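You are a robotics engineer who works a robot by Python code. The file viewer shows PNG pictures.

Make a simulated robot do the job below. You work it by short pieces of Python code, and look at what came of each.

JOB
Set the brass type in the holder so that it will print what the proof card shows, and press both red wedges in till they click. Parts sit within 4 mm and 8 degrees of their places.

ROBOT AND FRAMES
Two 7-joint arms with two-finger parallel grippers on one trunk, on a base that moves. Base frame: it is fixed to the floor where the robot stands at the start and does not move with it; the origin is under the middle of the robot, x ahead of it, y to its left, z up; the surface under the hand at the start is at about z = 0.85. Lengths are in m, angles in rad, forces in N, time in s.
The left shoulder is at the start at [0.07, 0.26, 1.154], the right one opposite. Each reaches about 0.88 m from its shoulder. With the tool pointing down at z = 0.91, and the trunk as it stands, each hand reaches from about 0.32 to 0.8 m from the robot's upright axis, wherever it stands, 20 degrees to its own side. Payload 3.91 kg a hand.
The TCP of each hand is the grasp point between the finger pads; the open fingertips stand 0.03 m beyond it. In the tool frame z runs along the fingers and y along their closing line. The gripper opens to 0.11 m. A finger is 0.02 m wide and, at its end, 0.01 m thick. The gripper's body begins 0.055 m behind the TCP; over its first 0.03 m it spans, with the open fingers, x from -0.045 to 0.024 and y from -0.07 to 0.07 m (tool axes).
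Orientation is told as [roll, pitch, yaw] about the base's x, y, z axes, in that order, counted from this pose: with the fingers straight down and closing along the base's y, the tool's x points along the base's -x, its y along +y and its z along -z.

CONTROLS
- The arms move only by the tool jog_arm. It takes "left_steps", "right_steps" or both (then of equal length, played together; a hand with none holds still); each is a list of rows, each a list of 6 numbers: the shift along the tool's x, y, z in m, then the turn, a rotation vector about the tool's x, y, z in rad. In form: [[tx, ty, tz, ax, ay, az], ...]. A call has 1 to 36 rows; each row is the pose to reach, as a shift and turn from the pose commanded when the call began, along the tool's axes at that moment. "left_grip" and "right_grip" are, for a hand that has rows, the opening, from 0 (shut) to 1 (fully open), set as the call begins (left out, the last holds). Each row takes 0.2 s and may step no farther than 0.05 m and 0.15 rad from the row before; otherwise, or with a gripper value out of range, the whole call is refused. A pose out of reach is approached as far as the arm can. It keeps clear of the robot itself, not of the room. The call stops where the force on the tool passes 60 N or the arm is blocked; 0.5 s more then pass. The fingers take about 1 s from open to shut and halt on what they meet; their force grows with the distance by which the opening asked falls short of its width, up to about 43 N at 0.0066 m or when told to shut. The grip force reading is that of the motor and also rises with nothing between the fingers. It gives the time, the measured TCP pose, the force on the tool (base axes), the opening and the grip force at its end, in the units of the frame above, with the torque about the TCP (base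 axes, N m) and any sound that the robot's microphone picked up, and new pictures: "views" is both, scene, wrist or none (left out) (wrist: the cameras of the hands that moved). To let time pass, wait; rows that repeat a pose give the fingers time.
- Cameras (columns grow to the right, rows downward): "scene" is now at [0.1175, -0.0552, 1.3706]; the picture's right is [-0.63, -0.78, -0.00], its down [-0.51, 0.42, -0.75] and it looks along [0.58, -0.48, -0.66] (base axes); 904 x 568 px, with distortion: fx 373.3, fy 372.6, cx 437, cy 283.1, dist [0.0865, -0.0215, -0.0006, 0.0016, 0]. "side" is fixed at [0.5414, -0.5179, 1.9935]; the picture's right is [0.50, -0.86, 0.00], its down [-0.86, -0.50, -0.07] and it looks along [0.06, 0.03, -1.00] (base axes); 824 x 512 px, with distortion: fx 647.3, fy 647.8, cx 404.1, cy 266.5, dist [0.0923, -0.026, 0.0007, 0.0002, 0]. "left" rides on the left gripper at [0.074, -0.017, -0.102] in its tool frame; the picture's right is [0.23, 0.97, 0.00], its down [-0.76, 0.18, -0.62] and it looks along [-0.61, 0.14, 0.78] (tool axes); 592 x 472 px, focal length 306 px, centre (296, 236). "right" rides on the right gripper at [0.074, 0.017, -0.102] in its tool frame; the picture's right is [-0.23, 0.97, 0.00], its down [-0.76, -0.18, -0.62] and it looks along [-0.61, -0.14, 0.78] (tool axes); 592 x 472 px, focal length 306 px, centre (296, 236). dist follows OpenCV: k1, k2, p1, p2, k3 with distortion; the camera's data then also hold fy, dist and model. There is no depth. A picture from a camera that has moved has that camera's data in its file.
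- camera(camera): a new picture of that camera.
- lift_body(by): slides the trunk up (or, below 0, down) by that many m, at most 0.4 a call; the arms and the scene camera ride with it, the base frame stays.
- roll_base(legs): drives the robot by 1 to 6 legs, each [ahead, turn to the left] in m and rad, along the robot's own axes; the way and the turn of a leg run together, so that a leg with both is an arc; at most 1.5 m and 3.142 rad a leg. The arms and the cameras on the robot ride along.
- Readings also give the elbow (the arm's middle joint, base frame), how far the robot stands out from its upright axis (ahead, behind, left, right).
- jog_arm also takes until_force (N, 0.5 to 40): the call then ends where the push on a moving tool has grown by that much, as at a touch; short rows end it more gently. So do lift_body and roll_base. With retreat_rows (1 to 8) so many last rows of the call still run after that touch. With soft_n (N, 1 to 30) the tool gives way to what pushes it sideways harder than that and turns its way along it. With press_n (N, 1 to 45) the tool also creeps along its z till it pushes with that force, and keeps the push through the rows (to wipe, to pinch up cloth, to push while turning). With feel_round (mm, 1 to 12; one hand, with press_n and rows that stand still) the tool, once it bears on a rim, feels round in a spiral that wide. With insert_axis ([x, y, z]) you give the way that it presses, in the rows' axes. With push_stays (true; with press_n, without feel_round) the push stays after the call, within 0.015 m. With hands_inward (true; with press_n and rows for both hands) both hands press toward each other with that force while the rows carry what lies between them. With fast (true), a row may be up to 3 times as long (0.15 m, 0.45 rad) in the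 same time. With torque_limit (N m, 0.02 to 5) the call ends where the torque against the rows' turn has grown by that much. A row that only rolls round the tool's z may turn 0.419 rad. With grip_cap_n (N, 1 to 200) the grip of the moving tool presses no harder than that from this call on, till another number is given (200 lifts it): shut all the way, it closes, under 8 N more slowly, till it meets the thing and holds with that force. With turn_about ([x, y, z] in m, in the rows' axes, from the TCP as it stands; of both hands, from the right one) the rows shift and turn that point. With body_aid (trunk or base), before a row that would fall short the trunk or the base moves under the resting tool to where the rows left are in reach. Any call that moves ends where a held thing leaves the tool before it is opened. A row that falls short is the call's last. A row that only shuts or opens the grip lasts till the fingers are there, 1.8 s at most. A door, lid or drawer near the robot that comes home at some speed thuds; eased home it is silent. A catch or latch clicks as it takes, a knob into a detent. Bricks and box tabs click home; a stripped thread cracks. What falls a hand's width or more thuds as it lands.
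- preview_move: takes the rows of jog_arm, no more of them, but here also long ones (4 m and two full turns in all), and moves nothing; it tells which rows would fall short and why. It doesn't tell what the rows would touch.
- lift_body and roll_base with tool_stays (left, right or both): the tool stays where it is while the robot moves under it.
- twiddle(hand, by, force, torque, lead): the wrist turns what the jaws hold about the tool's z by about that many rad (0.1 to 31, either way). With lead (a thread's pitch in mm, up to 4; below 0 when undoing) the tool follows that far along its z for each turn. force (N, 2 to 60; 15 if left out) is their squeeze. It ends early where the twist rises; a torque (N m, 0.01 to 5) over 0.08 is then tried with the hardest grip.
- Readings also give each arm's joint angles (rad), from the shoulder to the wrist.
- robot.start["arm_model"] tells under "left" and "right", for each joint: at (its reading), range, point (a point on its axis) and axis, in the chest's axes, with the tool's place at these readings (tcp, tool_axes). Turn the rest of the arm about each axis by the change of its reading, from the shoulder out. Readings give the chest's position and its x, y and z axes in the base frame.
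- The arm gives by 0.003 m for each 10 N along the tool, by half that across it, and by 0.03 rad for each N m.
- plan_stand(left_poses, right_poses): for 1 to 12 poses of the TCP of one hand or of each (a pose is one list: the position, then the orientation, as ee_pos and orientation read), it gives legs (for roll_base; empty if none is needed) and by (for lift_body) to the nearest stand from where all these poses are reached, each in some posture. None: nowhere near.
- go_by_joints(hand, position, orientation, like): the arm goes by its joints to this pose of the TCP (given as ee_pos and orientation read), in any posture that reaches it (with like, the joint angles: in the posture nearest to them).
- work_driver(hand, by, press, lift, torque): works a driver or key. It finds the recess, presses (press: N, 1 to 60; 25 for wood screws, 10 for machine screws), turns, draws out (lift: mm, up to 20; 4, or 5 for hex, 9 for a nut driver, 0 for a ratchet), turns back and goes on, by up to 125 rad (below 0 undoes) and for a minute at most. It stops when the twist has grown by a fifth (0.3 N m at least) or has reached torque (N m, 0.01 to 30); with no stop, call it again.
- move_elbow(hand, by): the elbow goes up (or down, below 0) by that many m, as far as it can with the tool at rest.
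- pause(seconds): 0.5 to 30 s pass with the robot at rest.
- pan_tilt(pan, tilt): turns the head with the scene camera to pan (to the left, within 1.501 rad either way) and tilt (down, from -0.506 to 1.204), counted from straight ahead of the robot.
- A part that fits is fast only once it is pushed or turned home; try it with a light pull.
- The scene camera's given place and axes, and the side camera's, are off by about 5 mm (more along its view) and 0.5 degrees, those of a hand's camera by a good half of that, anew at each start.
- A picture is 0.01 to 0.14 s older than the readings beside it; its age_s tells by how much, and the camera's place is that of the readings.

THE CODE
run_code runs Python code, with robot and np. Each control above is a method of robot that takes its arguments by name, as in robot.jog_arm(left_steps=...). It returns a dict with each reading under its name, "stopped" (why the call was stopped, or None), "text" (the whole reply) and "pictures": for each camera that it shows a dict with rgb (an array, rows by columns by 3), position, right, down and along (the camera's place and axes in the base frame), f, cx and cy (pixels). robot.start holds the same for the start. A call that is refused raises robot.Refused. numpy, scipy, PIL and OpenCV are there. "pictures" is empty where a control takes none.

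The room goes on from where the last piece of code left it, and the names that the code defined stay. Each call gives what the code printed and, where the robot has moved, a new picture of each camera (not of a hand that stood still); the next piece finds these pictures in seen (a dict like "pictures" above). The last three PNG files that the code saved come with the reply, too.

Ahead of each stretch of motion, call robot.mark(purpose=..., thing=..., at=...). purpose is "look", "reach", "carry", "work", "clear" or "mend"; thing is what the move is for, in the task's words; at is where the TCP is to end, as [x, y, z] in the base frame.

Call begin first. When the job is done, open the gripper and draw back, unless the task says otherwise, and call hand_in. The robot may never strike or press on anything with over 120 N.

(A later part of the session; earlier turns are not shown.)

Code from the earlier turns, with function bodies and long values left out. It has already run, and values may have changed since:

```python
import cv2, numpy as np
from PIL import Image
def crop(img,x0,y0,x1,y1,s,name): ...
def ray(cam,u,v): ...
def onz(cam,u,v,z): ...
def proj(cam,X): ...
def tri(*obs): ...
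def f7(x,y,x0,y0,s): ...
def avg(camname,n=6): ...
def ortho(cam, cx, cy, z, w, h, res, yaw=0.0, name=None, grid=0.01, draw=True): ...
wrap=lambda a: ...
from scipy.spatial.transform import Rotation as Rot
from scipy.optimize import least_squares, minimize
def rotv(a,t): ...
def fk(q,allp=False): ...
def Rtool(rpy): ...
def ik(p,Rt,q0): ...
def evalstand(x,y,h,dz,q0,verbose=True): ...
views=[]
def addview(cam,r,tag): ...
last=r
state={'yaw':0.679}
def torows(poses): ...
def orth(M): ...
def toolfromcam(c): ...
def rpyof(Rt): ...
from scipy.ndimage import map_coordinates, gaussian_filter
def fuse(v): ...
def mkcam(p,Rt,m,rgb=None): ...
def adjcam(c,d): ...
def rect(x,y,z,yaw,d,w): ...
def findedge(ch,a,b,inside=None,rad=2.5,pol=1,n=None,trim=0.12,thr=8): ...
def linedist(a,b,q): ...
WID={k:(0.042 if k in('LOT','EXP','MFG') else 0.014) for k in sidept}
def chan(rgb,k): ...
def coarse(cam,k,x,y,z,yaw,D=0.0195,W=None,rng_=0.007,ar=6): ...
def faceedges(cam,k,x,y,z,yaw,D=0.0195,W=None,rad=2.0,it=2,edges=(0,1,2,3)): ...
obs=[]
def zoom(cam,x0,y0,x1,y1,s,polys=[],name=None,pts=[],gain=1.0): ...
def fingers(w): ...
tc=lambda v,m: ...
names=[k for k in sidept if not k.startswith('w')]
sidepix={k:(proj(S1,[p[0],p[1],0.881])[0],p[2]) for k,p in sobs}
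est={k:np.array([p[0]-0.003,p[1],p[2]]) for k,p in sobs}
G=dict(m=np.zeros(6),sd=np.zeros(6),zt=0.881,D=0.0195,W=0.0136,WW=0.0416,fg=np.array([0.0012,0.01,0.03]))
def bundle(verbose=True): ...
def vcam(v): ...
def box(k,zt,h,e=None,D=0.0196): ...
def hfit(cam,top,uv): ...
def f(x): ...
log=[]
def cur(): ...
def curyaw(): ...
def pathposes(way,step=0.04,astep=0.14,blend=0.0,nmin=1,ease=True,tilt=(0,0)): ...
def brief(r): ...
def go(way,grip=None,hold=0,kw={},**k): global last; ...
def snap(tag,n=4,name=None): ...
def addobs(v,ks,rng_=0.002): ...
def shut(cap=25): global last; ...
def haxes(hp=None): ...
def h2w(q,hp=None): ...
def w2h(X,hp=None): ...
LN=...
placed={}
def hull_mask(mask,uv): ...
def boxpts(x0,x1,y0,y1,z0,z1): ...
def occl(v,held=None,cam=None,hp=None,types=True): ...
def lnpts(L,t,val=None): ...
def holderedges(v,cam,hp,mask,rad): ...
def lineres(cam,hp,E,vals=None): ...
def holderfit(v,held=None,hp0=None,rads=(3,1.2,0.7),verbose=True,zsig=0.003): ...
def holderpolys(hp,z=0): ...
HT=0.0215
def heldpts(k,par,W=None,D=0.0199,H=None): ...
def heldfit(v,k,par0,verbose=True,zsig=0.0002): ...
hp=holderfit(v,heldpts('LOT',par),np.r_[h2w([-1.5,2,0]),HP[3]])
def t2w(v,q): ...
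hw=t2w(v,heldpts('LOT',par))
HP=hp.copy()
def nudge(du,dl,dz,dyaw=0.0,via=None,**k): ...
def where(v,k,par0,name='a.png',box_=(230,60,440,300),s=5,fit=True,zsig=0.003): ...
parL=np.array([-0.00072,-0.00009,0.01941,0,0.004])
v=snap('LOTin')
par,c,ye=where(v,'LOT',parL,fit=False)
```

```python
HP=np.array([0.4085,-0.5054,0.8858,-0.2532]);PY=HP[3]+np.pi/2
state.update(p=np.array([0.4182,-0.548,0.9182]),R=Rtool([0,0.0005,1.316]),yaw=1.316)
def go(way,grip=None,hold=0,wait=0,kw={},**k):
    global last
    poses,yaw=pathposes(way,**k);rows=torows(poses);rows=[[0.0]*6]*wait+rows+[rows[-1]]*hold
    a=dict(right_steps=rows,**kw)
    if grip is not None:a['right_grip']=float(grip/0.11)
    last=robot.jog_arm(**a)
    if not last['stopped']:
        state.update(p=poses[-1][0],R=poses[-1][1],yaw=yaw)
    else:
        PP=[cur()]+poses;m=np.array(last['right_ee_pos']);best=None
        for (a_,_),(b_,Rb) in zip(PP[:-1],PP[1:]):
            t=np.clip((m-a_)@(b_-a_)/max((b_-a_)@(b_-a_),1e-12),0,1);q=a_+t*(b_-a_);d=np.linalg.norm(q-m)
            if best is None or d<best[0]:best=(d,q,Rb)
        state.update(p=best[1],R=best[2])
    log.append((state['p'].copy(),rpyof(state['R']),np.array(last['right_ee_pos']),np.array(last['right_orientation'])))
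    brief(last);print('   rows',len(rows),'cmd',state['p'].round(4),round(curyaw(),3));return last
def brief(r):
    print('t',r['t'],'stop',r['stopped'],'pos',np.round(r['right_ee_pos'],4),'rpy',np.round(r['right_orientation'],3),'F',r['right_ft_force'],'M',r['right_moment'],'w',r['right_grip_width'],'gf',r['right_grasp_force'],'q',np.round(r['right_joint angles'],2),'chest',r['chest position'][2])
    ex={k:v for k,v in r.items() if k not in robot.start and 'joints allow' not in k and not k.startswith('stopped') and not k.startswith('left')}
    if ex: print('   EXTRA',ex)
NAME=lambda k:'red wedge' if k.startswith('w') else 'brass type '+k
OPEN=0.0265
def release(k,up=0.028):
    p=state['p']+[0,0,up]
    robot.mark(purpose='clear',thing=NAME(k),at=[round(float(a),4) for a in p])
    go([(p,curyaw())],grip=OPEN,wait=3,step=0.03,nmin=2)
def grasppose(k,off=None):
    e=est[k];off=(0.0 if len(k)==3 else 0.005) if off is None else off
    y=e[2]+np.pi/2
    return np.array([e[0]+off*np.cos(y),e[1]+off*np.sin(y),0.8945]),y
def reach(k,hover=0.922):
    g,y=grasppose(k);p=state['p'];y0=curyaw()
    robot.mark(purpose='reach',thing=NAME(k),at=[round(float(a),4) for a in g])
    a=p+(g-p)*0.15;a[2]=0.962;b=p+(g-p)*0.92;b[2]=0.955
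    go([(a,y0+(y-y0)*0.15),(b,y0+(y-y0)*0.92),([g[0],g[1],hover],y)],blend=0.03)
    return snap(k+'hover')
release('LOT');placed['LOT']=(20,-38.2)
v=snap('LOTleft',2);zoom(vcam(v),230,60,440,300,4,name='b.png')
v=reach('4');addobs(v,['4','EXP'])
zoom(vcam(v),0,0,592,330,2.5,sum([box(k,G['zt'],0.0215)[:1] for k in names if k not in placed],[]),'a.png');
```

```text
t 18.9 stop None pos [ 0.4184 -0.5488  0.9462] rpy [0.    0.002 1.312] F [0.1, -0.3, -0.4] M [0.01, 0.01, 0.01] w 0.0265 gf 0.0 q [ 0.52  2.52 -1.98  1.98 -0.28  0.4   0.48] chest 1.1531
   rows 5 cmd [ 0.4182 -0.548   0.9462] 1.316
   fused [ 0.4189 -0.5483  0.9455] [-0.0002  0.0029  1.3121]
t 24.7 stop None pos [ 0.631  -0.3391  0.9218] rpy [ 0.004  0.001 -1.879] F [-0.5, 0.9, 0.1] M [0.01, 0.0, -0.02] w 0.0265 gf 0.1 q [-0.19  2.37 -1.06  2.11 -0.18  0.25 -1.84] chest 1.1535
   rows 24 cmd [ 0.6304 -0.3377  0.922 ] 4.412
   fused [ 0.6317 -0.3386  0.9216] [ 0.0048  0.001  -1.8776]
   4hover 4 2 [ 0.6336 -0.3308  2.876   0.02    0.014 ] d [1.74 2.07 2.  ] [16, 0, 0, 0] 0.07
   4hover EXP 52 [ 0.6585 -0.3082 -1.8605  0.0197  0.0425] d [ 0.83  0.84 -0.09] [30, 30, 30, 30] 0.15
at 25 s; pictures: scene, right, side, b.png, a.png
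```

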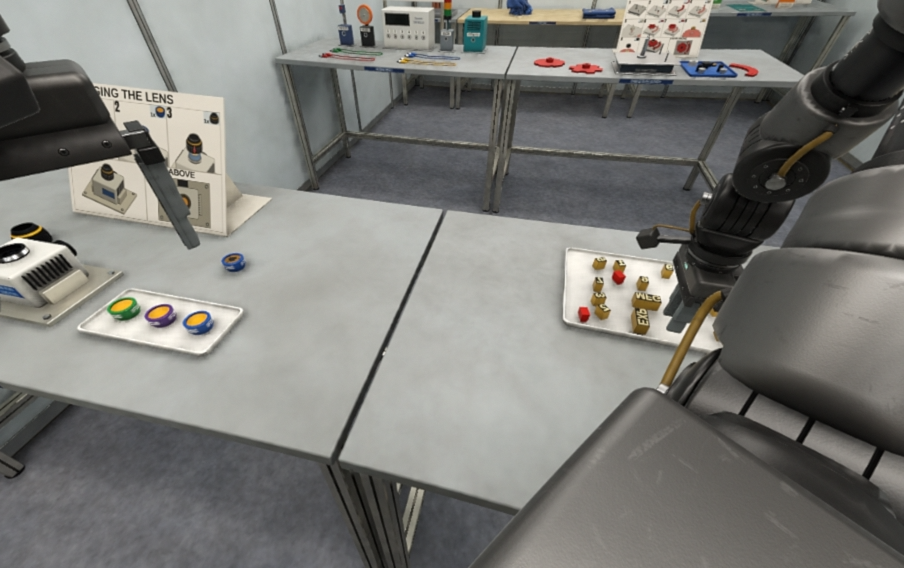

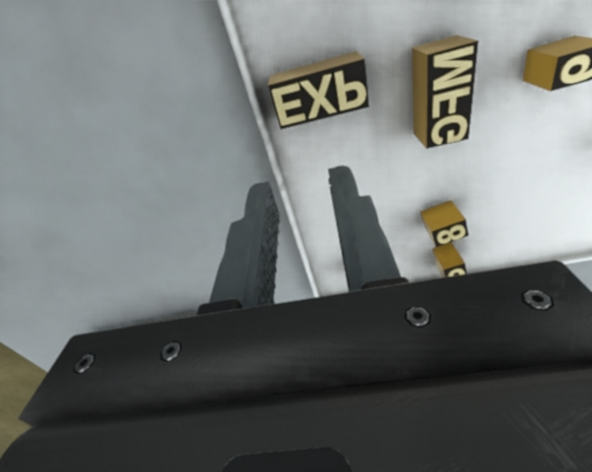

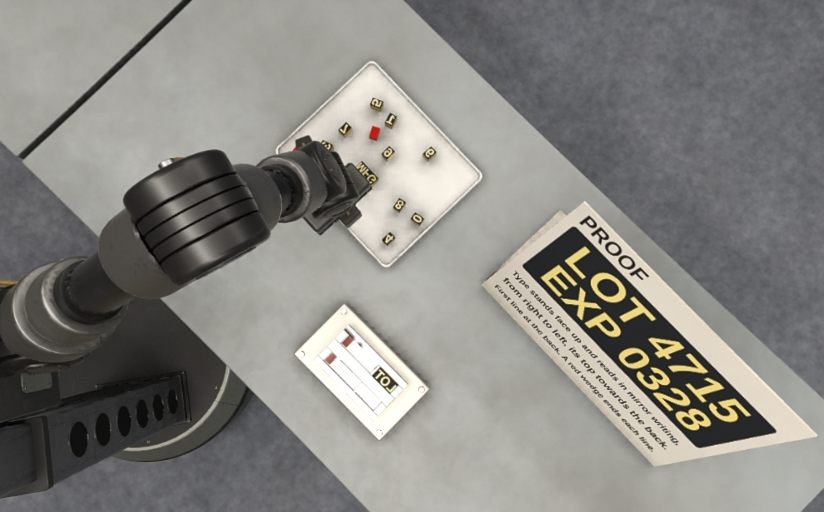

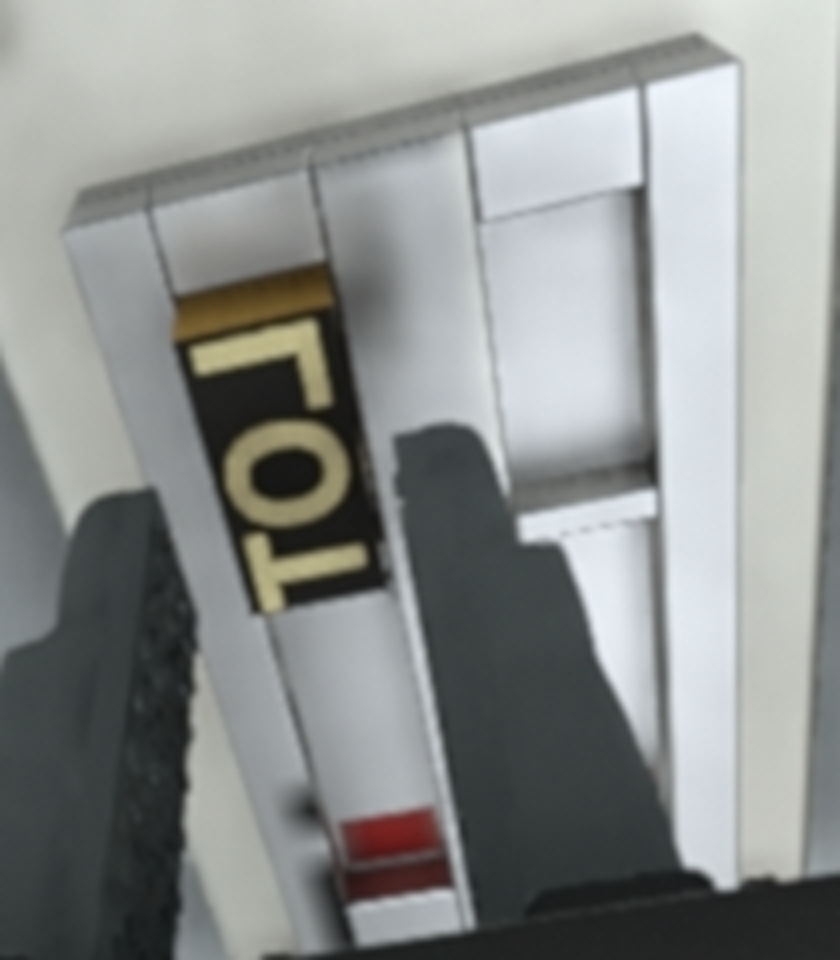

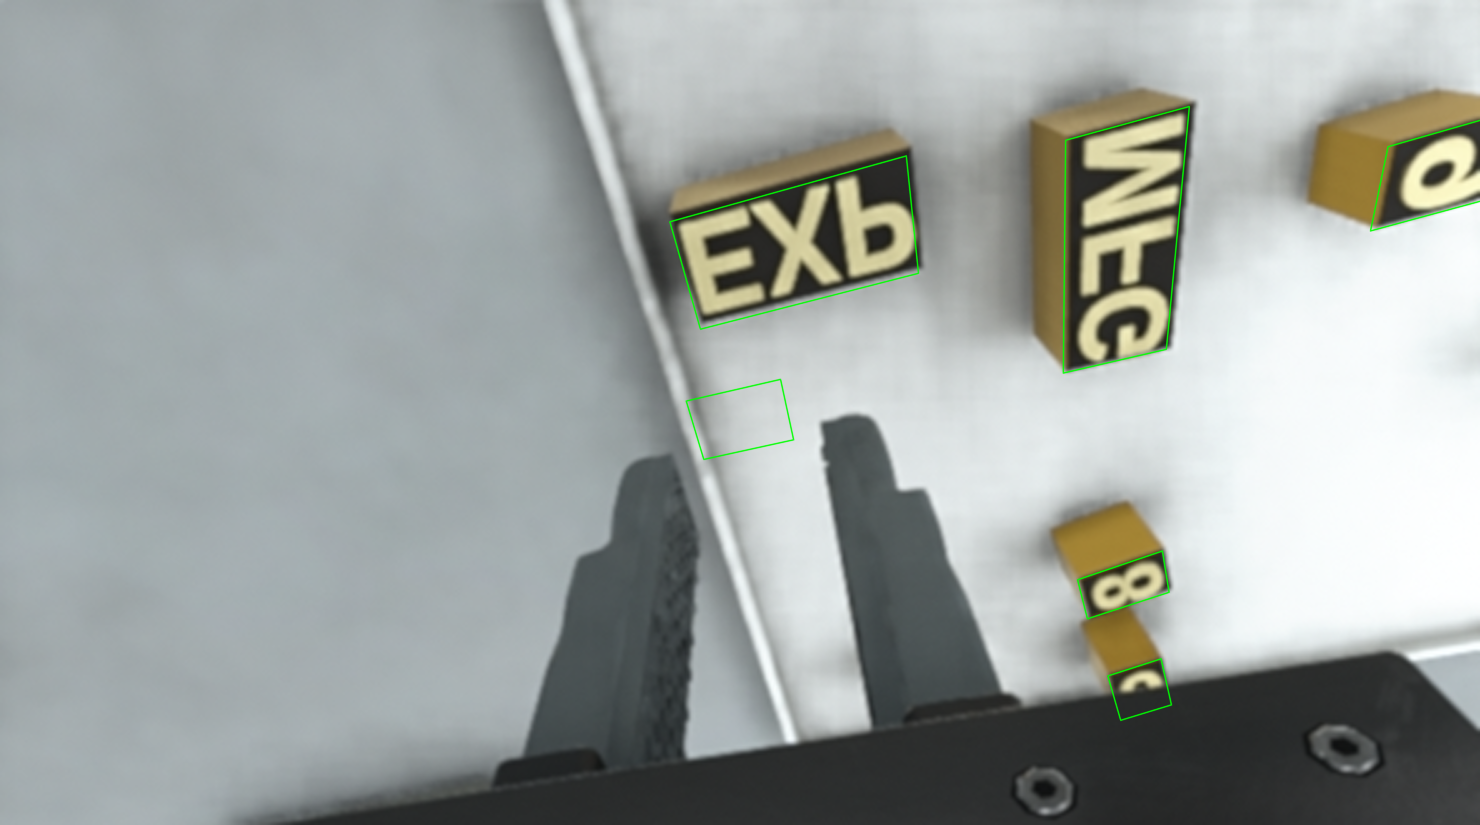

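```python
obs[:]=[o for o in obs if not(o[0]==views[-1]['i'] and o[1]=='4')]
addobs(views[-1],['MFG','8'])
bundle()
def sidecheck(name='a.png',n=6,ks=None):
    Sx=avg('side',n);sc=adjcam(Sx,G['sd']);out={}
    for k in ks or [k for k in names if k not in placed]:
        e=est[k];par,E,rms=faceedges(sc,k,e[0],e[1],G['zt'],e[2],D=0.021,W=WID[k]+0.001,rad=1.25);out[k]=par
        print(k,par.round(4),'d',((par[:3]-e)*[1e3,1e3,57.3]).round(1),[len(a) for a in E],round(rms,2))
    if name: ortho(sc,0.735,-0.355,G['zt'],0.33,0.26,0.00025,yaw=HP[3],name=name,grid=0)
    return sc,out
sc,out=sidecheck()
p=onz(sc,389,239,G['zt']);print(p)
ortho(sc,p[0],p[1],G['zt'],0.07,0.07,0.0001,yaw=HP[3],name='b.png');
zoom(vcam(views[-1]),410,190,480,280,12,name='c.png');
```

```text
4hover MFG 62 [ 0.7085 -0.3399  2.8538  0.0198  0.0421] d [ 0.78 -0.08  0.06] [30, 30, 30, 28] 0.23
   4hover 8 46 [ 0.6902 -0.4183 -0.0681  0.0196  0.0144] d [ 0.54 -0.09  1.43] [11, 10, 11, 23] 0.23
cost 388.5779782609802 {'m': array([ 0.0006, -0.0038,  0.0027, -0.0045,  0.0039, -0.0018]), 'sd': array([ 0.0008, -0.0013, -0.0041,  0.0026,  0.0029,  0.0015]), 'zt': np.float64(0.8755), 'D': np.float64(0.0197), 'W': np.float64(0.0139), 'WW': np.float64(0.0418), 'fg': array([0.0009, 0.0096, 0.0298])}
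sig [0.0004 0.0003 0.0008 0.0016 0.0019 0.002  0.0043 0.0044 0.0034 0.0039 0.0039 0.0026 0.001  0.0001 0.0001 0.0001 0.0002 0.0001 0.0007]
rolled [ 0.0004 -0.0002 -0.     -0.0002 -0.0002  0.0015] [ 0.6828 -0.1656  1.2079]
LOTmid [-0.0005  0.0001  0.0002 -0.      0.0001  0.0001] [ 0.7299 -0.2132  1.0307]
LOThover [-0.0001  0.0005  0.0003 -0.0002  0.0001 -0.0008] [ 0.74   -0.2231  0.9457]
LOTdown [ 0.0004  0.0005  0.0003 -0.0002  0.0002 -0.0008] [ 0.7362 -0.2212  0.8947]
LOTgrip [ 0.0001 -0.0004 -0.0003  0.     -0.0004 -0.0002] [ 0.7368 -0.2215  0.8946]
4hover [-0.0004 -0.0004 -0.0005 -0.0001 -0.0001  0.0003] [ 0.6313 -0.339   0.9211]
5 [ 0.8233 -0.2933 -1.426 ] -67.1
1 [ 0.8107 -0.3294  3.1956] 197.7
6 [ 0.7586 -0.3545 -0.2584] -0.2
9 [ 0.7945 -0.4171 -0.337 ] -4.7
LOT [ 0.7363 -0.2213  1.043 ] 74.4
7 [ 0.7571 -0.2684  2.9029] 180.9
3 [ 0.7143 -0.2552  1.6204] 107.5
2 [ 0.6817 -0.2513  3.5018] 215.2
MFG [ 0.7077 -0.3399  2.8532] 178.1
EXP [ 0.6581 -0.3085 -1.8596] -91.9
4 [ 0.6324 -0.3323  2.8415] 177.4
8 [ 0.6895 -0.4177 -0.0725] 10.5
0 [ 0.6848 -0.4567  1.5036] 100.8
[ 0.1 -0.8  0.3  1.4 -0.4 -0.1 -0.5 -0.1  0.5 -0.1 -0.   0.3  0.6 -1.1]
5 [ 0.8237 -0.2935 -1.4277  0.0211  0.0153] d [ 0.3 -0.2 -0.1] [5, 8, 5, 8] 0.14
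1 [ 0.8107 -0.3295  3.1882  0.0216  0.0147] d [-0.  -0.1 -0.4] [1, 8, 5, 8] 0.29
6 [ 0.7582 -0.3543 -0.2728  0.0217  0.0149] d [-0.4  0.3 -0.8] [5, 8, 5, 8] 0.22
9 [ 0.7946 -0.417  -0.3389  0.0208  0.0151] d [ 0.1  0.1 -0.1] [5, 7, 5, 7] 0.18
7 [ 0.7565 -0.2682  2.9009  0.0214  0.0141] d [-0.6  0.2 -0.1] [5, 8, 5, 8] 0.2
3 [ 0.7143 -0.2553  1.6294  0.0211  0.015 ] d [ 0.  -0.2  0.5] [3, 8, 4, 0] 0.12
2 [ 0.6815 -0.2509  3.5126  0.021   0.015 ] d [-0.2  0.4  0.6] [0, 0, 0, 4] 0.42
MFG [ 0.7089 -0.3399  2.8492  0.0187  0.0439] d [ 1.3  0.  -0.2] [14, 6, 16, 7] 0.3
EXP [ 0.6589 -0.3112 -2.0996  0.0191  0.043 ] d [  0.8  -2.7 -13.8] [12, 1, 1, 0] 0.24
4 [ 0.6337 -0.3348  2.6071  0.021   0.0146] d [  1.2  -2.5 -13.4] [0, 2, 1, 5] 0.16
8 [ 0.6898 -0.4176 -0.0931  0.0214  0.0153] d [ 0.2  0.1 -1.2] [5, 8, 5, 8] 0.15
0 [ 0.6848 -0.4567  1.5057  0.0205  0.0158] d [-0.   0.   0.1] [6, 7, 6, 7] 0.21
[ 0.62944408 -0.43307772  0.87554885]
at 25 s; pictures: a.png, b.png, c.png
```

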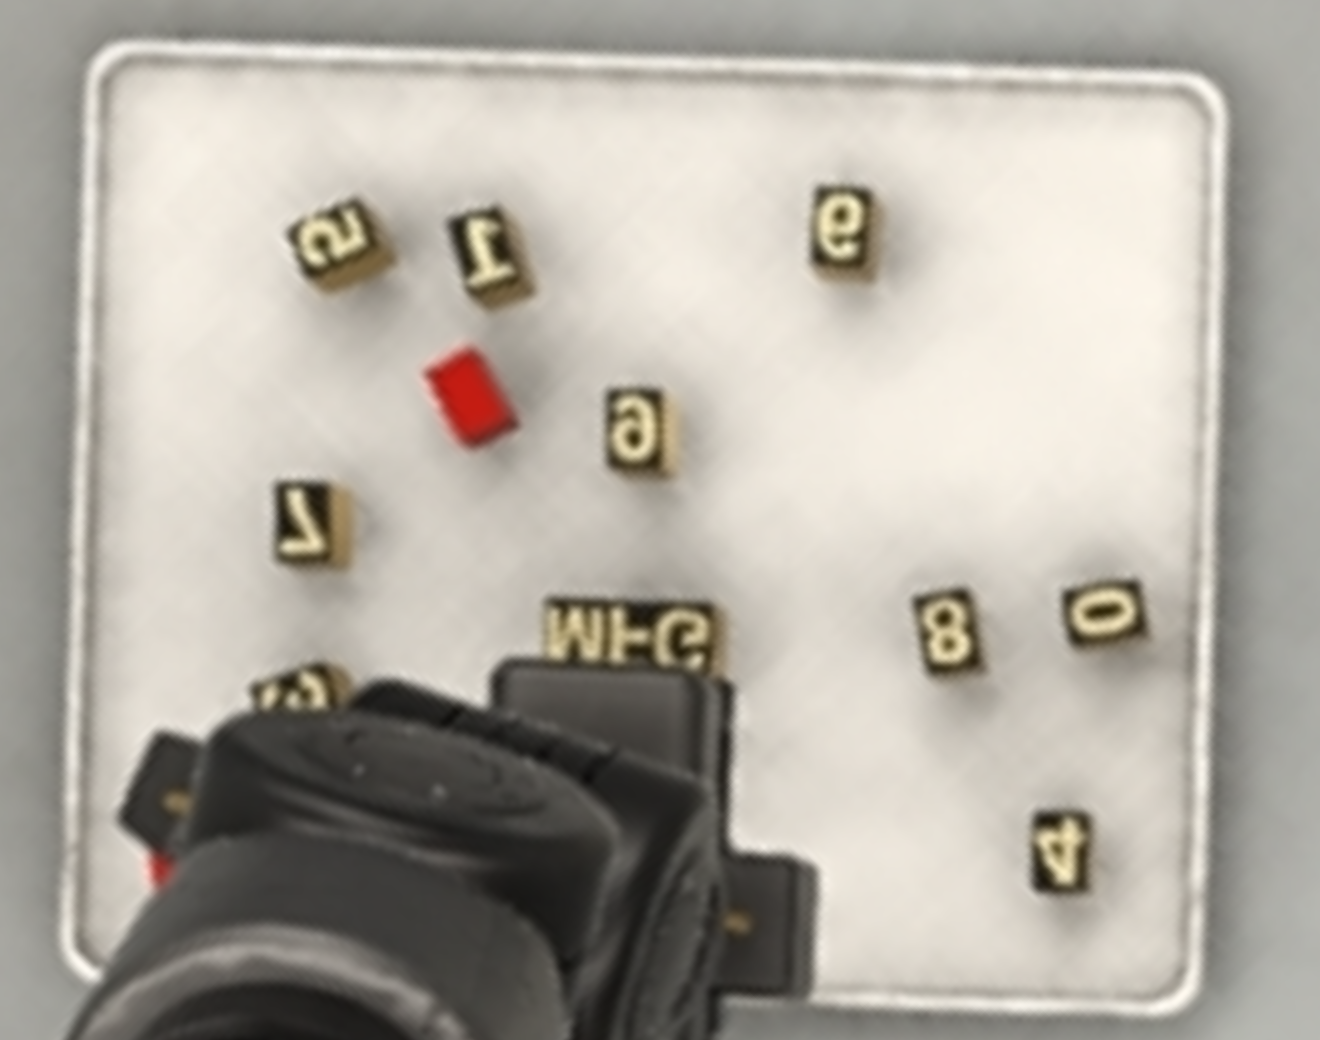

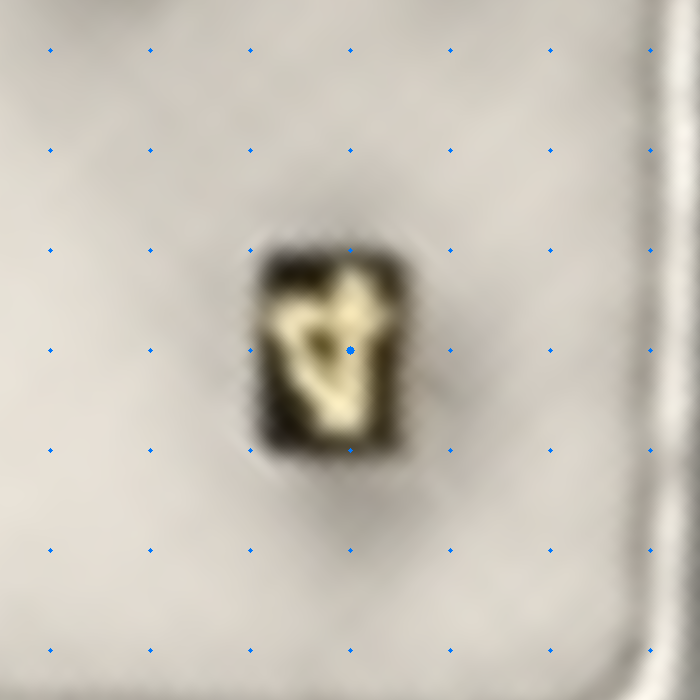

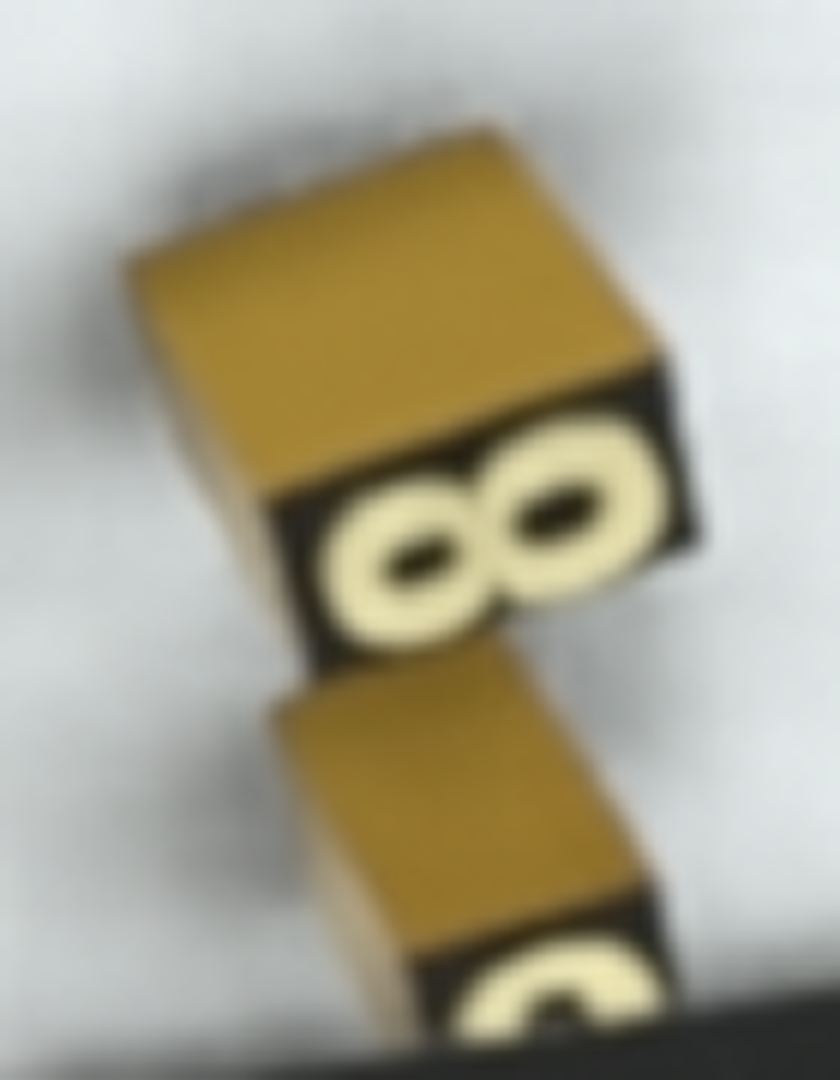

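```python
def relocate(k,sc,p,yaw):
    par,E,rms=faceedges(sc,k,p[0],p[1],G['zt'],yaw,D=0.021,W=WID[k]+0.001,rad=1.5);print(par,rms,[len(a) for a in E])
    obs[:]=[o for o in obs if o[1]!=k];est[k]=par[:3].copy();sidepix[k]=(proj(sc,[par[0],par[1],G['zt']])[0],par[2])
relocate('4',sc,[0.6297,-0.4313],2.87)
g,y=grasppose('4')
robot.mark(purpose='reach',thing=NAME('4'),at=[round(float(a),4) for a in g])
go([([g[0],g[1],0.920],y)])
v=snap('4hover2');addobs(v,['4','8','0'])
def showtray(v,name='a.png'):
    zoom(vcam(v),0,0,592,330,2.5,sum([box(k,G['zt'],0.0215)[:1] for k in names if k not in placed],[]),name)
showtray(v)
a=ortho(vcam(v),*est['8'][:2],G['zt'],0.024,0.026,0.00005,yaw=est['8'][2]+np.pi,grid=0)
b=ortho(vcam(v),*est['0'][:2],G['zt'],0.024,0.026,0.00005,yaw=est['0'][2],grid=0)
c=ortho(vcam(v),*est['4'][:2],G['zt'],0.024,0.026,0.00005,yaw=est['4'][2],grid=0)
Image.fromarray(np.hstack([a,b,c])[:,::-1]).save('b.png')
```

```text
[ 0.62957635 -0.4311588   2.8532002   0.02076327  0.01476946] 0.20866345971626937 [5, 7, 5, 8]
t 25.9 stop None pos [ 0.6287 -0.4376  0.9199] rpy [ 0.002 -0.001 -1.869] F [-0.7, 0.6, 0.4] M [0.01, -0.02, 0.0] w 0.0265 gf 0.1 q [-0.09  2.3  -1.32  1.89 -0.1   0.4  -2.04] chest 1.1535
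   rows 4 cmd [ 0.6282 -0.436   0.92  ] 4.424
   fused [ 0.6289 -0.4377  0.9196] [ 0.0024  0.0002 -1.8682]
   4hover2 4 73 [ 0.6285 -0.4317  2.8454  0.0195  0.0134] d [-1.04 -0.57 -0.45] [16, 25, 16, 24] 0.25
   4hover2 8 77 [ 0.6888 -0.4183 -0.0728  0.0196  0.0136] d [-0.71 -0.59 -0.02] [22, 30, 21, 30] 0.09
   4hover2 0 61 [ 0.6836 -0.4576  1.4778  0.0198  0.0135] d [-1.25 -0.96 -1.48] [20, 23, 18, 22] 0.16
at 26 s; pictures: scene, right, side, a.png, b.png
```

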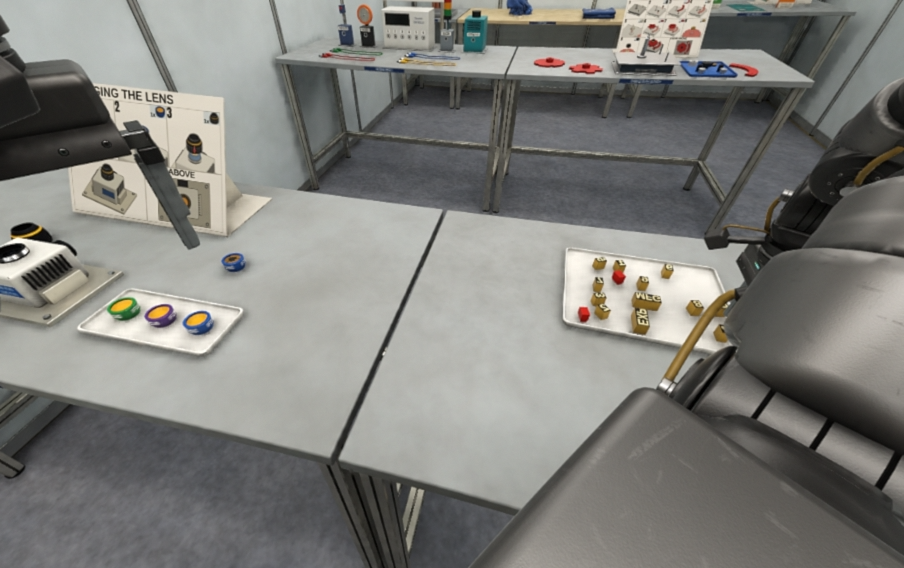

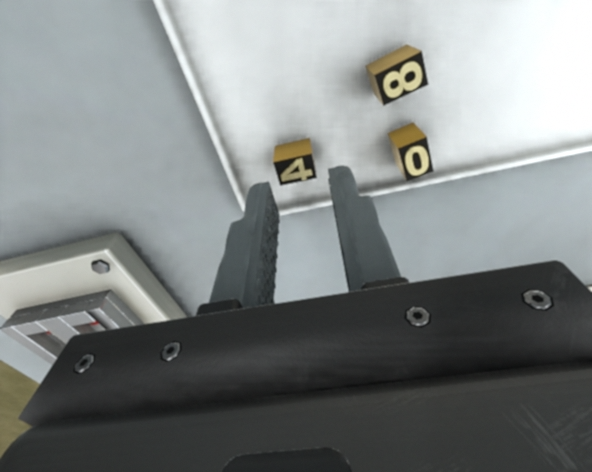

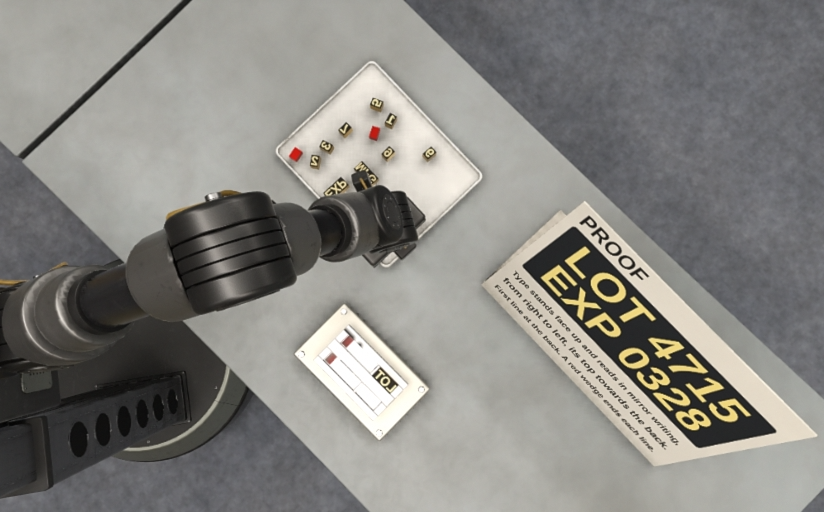

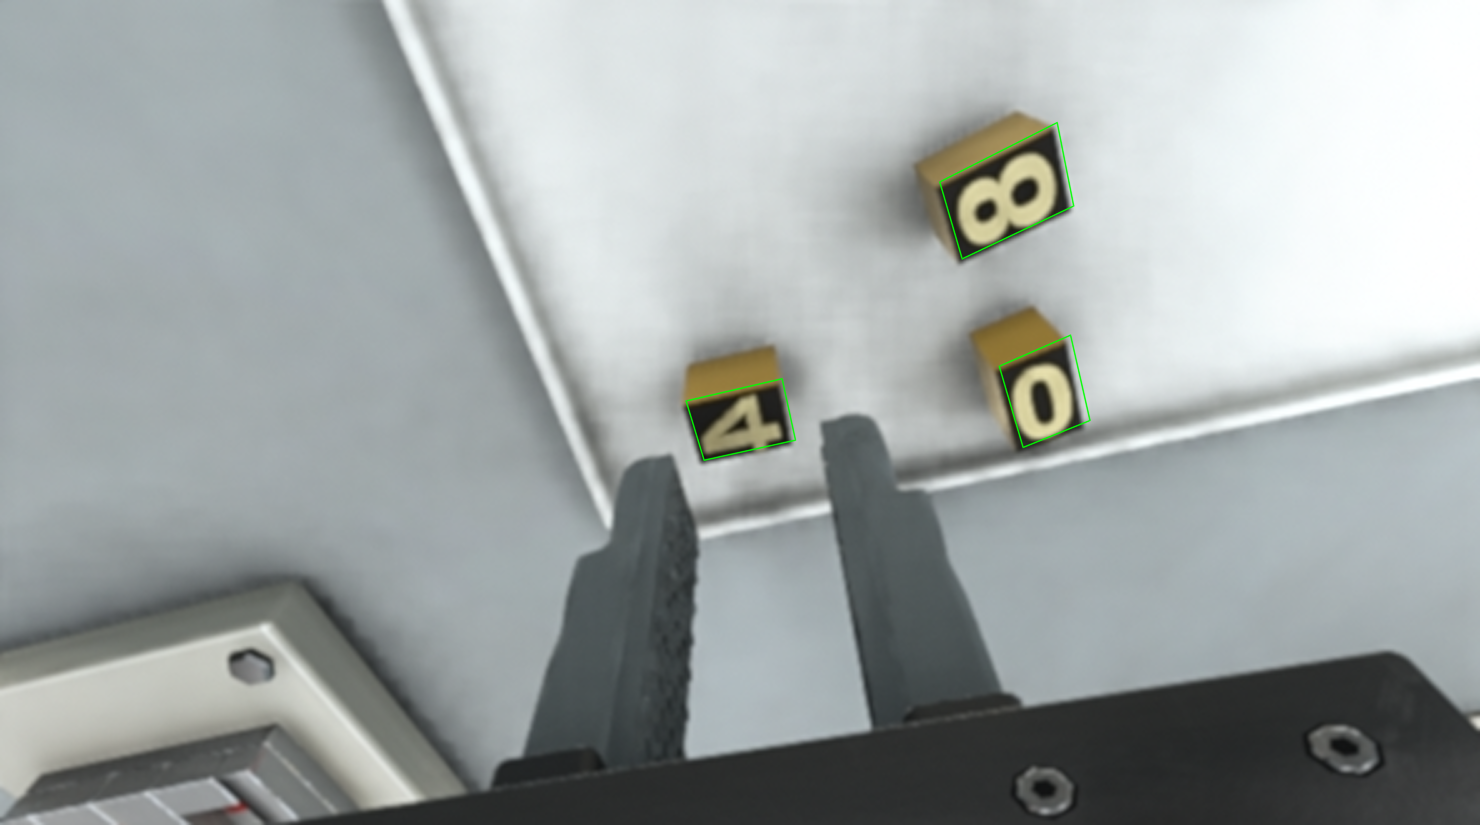

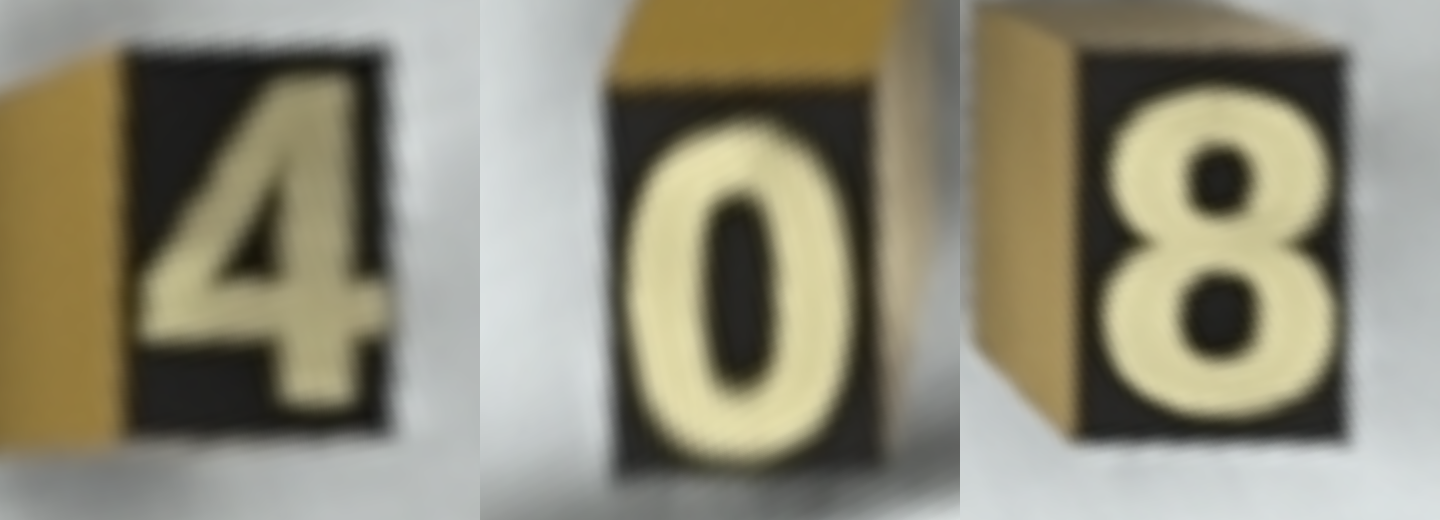

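```python
bundle(False);print(G['m'].round(4),round(G['zt'],4))
FLIP={'8':np.pi,'0':-np.pi}
def grasppose(k,off=None,e=None):
    e=est[k] if e is None else e;off=(0.0 if len(k)==3 else 0.005) if off is None else off
    y=e[2]+np.pi/2+FLIP.get(k,0)
    return np.array([e[0]+off*np.cos(y),e[1]+off*np.sin(y),G['zt']+0.0195]),y
def descend(k,v):
    cam=mkcam(v['p'],v['R'],G['m'],v['rgb']);e=est[k]
    b=coarse(cam,k,e[0],e[1],G['zt'],e[2],D=0.02,W=WID[k],rng_=0.003,ar=4)
    par,E,rms=faceedges(cam,k,b[1],b[2],G['zt'],b[3],D=0.02,W=WID[k])
    assert b[0]>25 and abs(par[3]-0.02)<0.001 and abs(par[4]-WID[k])<0.001 and sum(len(a)>5 for a in E)>=3,(b,par)
    g,y=grasppose(k,e=par[:3]);d=g-v['p'];dy=wrap(y-rpyof(v['R'])[2]);print('correction',(d*1e3).round(1),round(dy,3))
    t=state['p']+d;y=curyaw()+dy
    go([(t+[0,0,0.014],y),(t,y)],step=0.02,blend=0.004)
def grab(k):
    shut();v=snap(k+'grip',3)
    assert 0.0175<last['right_grip_width']<0.0205
    return heldfit(v,k,[0.0 if len(k)==3 else 0.005,0,v['p'][2]-G['zt'],0,0],zsig=0.0004)
def carry(k,par,u,l,zb):
    # bring the held piece's bottom centre to holder place (u,l), zb mm above the frame top
    Rt=Rtool([0,0,PY]);off=Rt@heldpts(k,par)[4:].mean(0)
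    t=h2w([u,l,zb])-off;fin=h2w([u,l,-8.3])-off
    robot.mark(purpose='carry',thing=NAME(k),at=[round(float(a),4) for a in fin])
    p=state['p'];y0=curyaw();a=p.copy();a[2]=0.925;a2=p+(t-p)*0.12;a2[2]=0.962;b=p+(t-p)*0.92;b[2]=0.964
    go([(a,y0),(a2,y0+(PY-y0)*0.12),(b,y0+(PY-y0)*0.94),(t,PY)],blend=0.025)
    return snap(k+'over')
descend('4',v);par=grab('4')
v=carry('4',par,20,-3.0,16)
par,c,ye=where(v,'4',par,box_=(210,10,450,290),s=4)
```

```text
[ 0.0008 -0.0035  0.0025 -0.0032  0.0039 -0.0012] 0.8754
correction [ -1.9   1.1 -24.8] 0.001
t 27.1 stop None pos [ 0.6248 -0.4382  0.8944] rpy [ 0.001  0.    -1.86 ] F [-0.9, 0.2, -0.9] M [0.0, -0.01, 0.02] w 0.0265 gf 0.1 q [-0.1   2.24 -1.32  1.89 -0.1   0.35 -2.05] chest 1.1535
   rows 4 cmd [ 0.6263 -0.4348  0.8952] 4.425
t 28.2 stop None pos [ 0.6256 -0.438   0.8948] rpy [ 0.001  0.    -1.86 ] F [-0.4, 0.4, 1.0] M [0.03, 0.01, -0.01] w 0.0191 gf 25.4 q [-0.1   2.24 -1.32  1.89 -0.1   0.35 -2.05] chest 1.1535
   EXTRA {'right_mean force': [-0.58, 0.06, 0.28]}
   fused [ 0.6269 -0.4375  0.8949] [ 0.0009 -0.     -1.8588]
held 4 [ 5.74 -0.18 19.68  0.68 -0.54] [(30, 0.31), (28, 0.74), (0, 0), (27, 0.16), (14, -0.26), (13, 0.36)]
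t 33.6 stop None pos [ 0.4276 -0.5084  0.9432] rpy [-0.004  0.001  1.315] F [-0.7, 0.7, -0.4] M [0.03, -0.03, -0.05] w 0.0191 gf 25.0 q [ 0.52  2.55 -1.89  2.1  -0.34  0.3   0.55] chest 1.1531
   rows 25 cmd [ 0.4283 -0.5079  0.943 ] 1.318
   fused [ 0.4284 -0.5075  0.943 ] [-0.0035  0.0019  1.3159]
held 4 [ 5.7  -0.09 19.9   0.68 -1.31] [(30, 0.35), (28, 0.62), (0, 0), (26, 0.17), (13, 0.03), (13, -0.0)]
holder [ 0.4084 -0.5061  0.8864 -0.2563] d [-0.14 -0.66  0.61 -3.11]
   {'A': (15, -0.04), 'Bv': (2, 0.04), 'Cv': (1, 0.12), 'Ev': (2, -0.1), 'Ds': (12, 0.06), 'Es': (25, -0.11), 'F': (31, 0.03), 'H': (3, -0.0), 'I': (4, 0.47), 'J': (4, -0.17), 'K': (2, 0.56)}
bottom centre u,l,z [20.06 -1.63 15.17] top [19.98 -2.08 36.67] yaw -0.0104
at 34 s; pictures: scene, right, side, a.png
```

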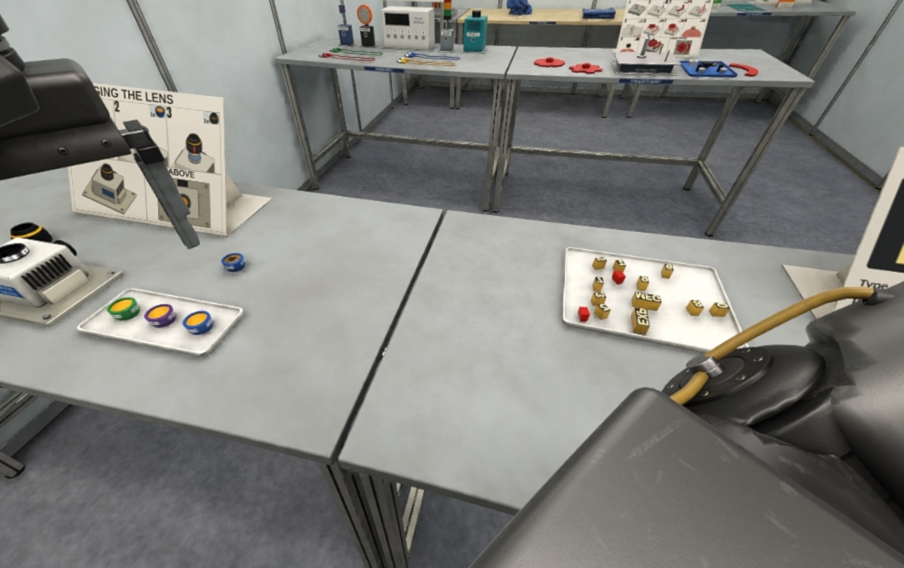

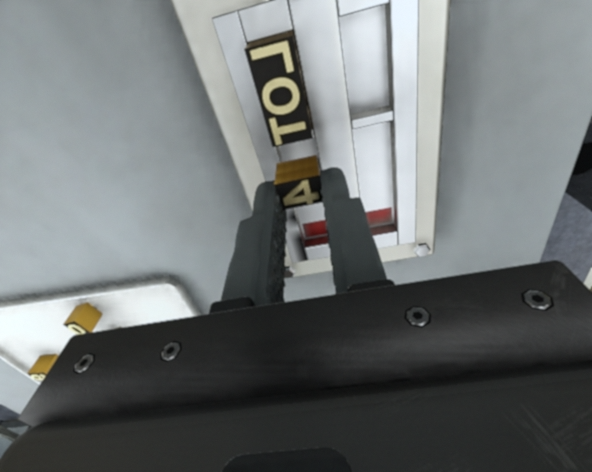

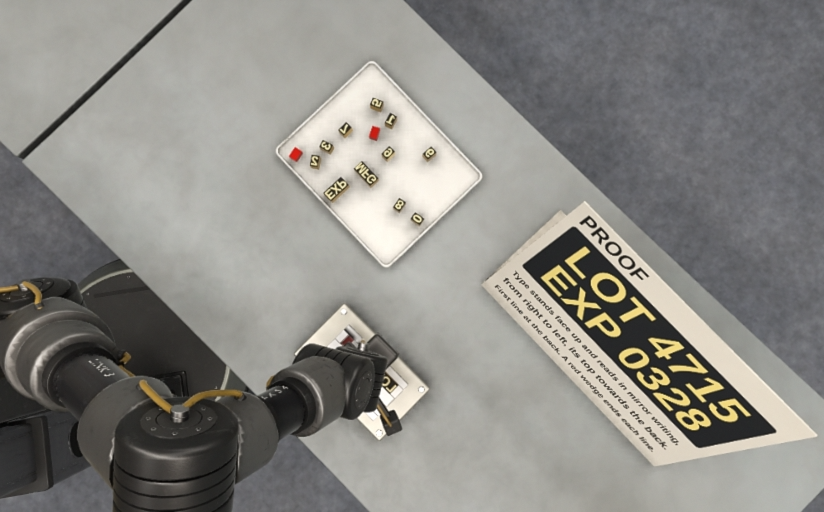

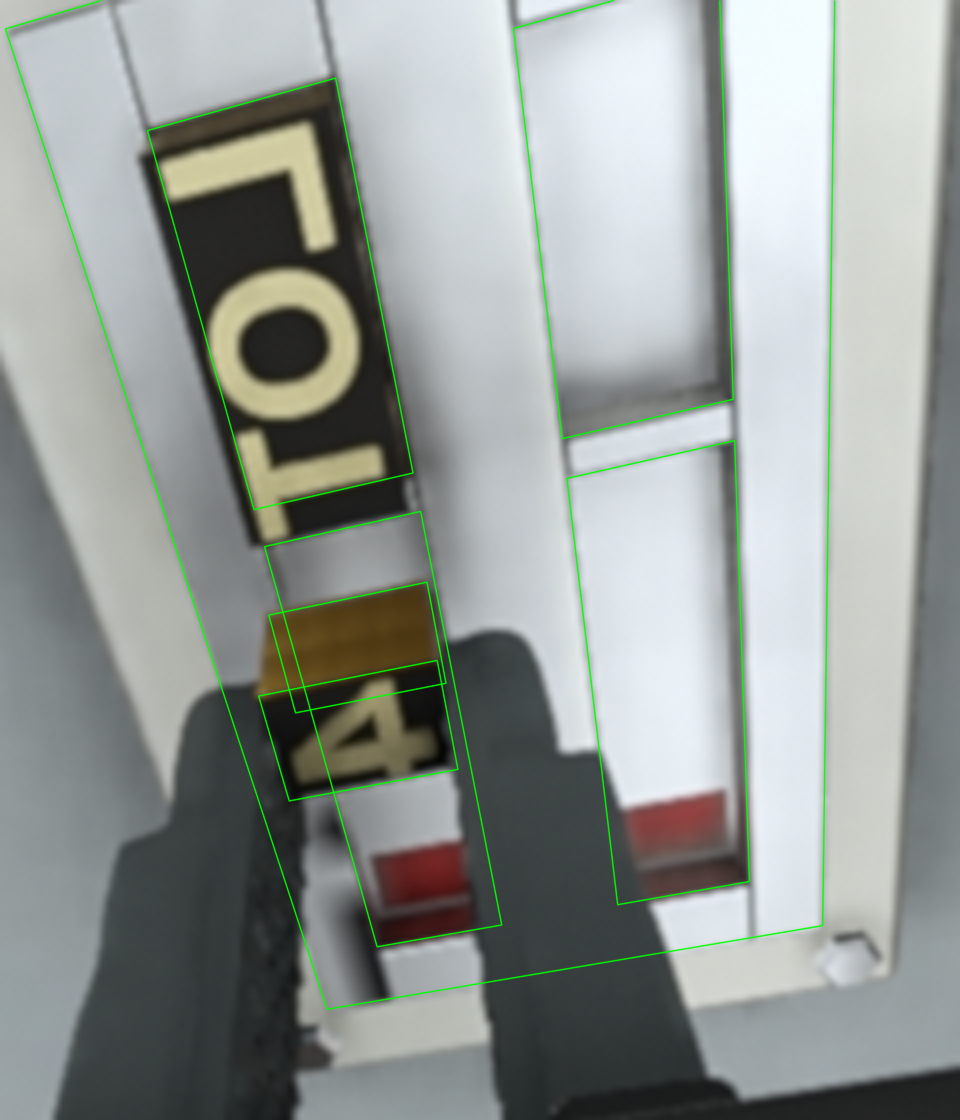

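```python
def seq(pts,dyaw=0.0,kw={}):
    # rows given as holder-axis shifts in mm from the present commanded pose
    global last
    p0,R0_=cur();y=curyaw()+dyaw;Rn=rotv([0,0,1],dyaw)@R0_
    poses=[(p0+np.array(q,float)*1e-3@haxes(),Rn) for q in pts]
    m0_=views[-1]['p'].copy()
    last=robot.jog_arm(right_steps=torows(poses),**kw);brief(last)
    state.update(p=poses[-1][0],R=Rn,yaw=y)
    return p0,m0_
def insert(k,v,u,l,gap=1.3,zf=-8.2):
    c=v['c'];du=u-c[0];dl=l+gap-c[1];z0=c[2]
    dyaw=wrap(PY-rpyof(v['R'])[2])*0.5-v['yawerr']*0.5
    pts=[(du,dl,-1.0)]+[(du,dl,z-z0) for z in (10.5,6,2,0,-2,-5.5,zf)]+[(du,dl-s,zf-z0) for s in (0.8,1.5,2.2,2.9,3.6)]
    p0,m0_=seq(pts,dyaw,dict(until_force=3.5))
    v2=snap(k+'in');par,c2,ye=where(v2,k,v['par'],box_=(210,10,450,290),s=4,fit=False)
    if last['stopped']: state['p']=p0+np.array([du,c2[1]-c[1],c2[2]-c[2]])*1e-3@haxes()
    return v2
v2=insert('4',v,20.0,-4.6)
```

```text
t 36.1 stop stopped in row 10 (right hand): the force on the tool changed by as much as was asked; the commanded pose now lies on the row's line, as far along as the tool got pos [ 0.427  -0.51    0.9196] rpy [-0.002  0.001  1.317] F [0.6, 0.0, 0.8] M [-0.02, -0.01, 0.0] w 0.0191 gf 25.2 q [ 0.56  2.49 -1.93  2.09 -0.33  0.26  0.54] chest 1.1531
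   fused [ 0.4277 -0.5098  0.92  ] [-0.0016  0.0019  1.3183]
holder [ 0.4083 -0.5062  0.8868 -0.256 ] d [-0.23 -0.8   0.97 -2.82]
   {'A': (14, -0.02), 'Bv': (2, 0.05), 'Cv': (1, 0.12), 'Dv': (1, -0.17), 'Ds': (9, 0.04), 'Es': (25, -0.19), 'F': (32, 0.05), 'G': (3, 0.4), 'H': (4, -0.01), 'I': (4, 0.52), 'J': (4, -0.16), 'K': (2, 0.66)}
bottom centre u,l,z [19.9  -3.87 -8.21] top [19.86 -4.32 13.29] yaw -0.0083
at 36 s; pictures: scene, right, side, a.png
```

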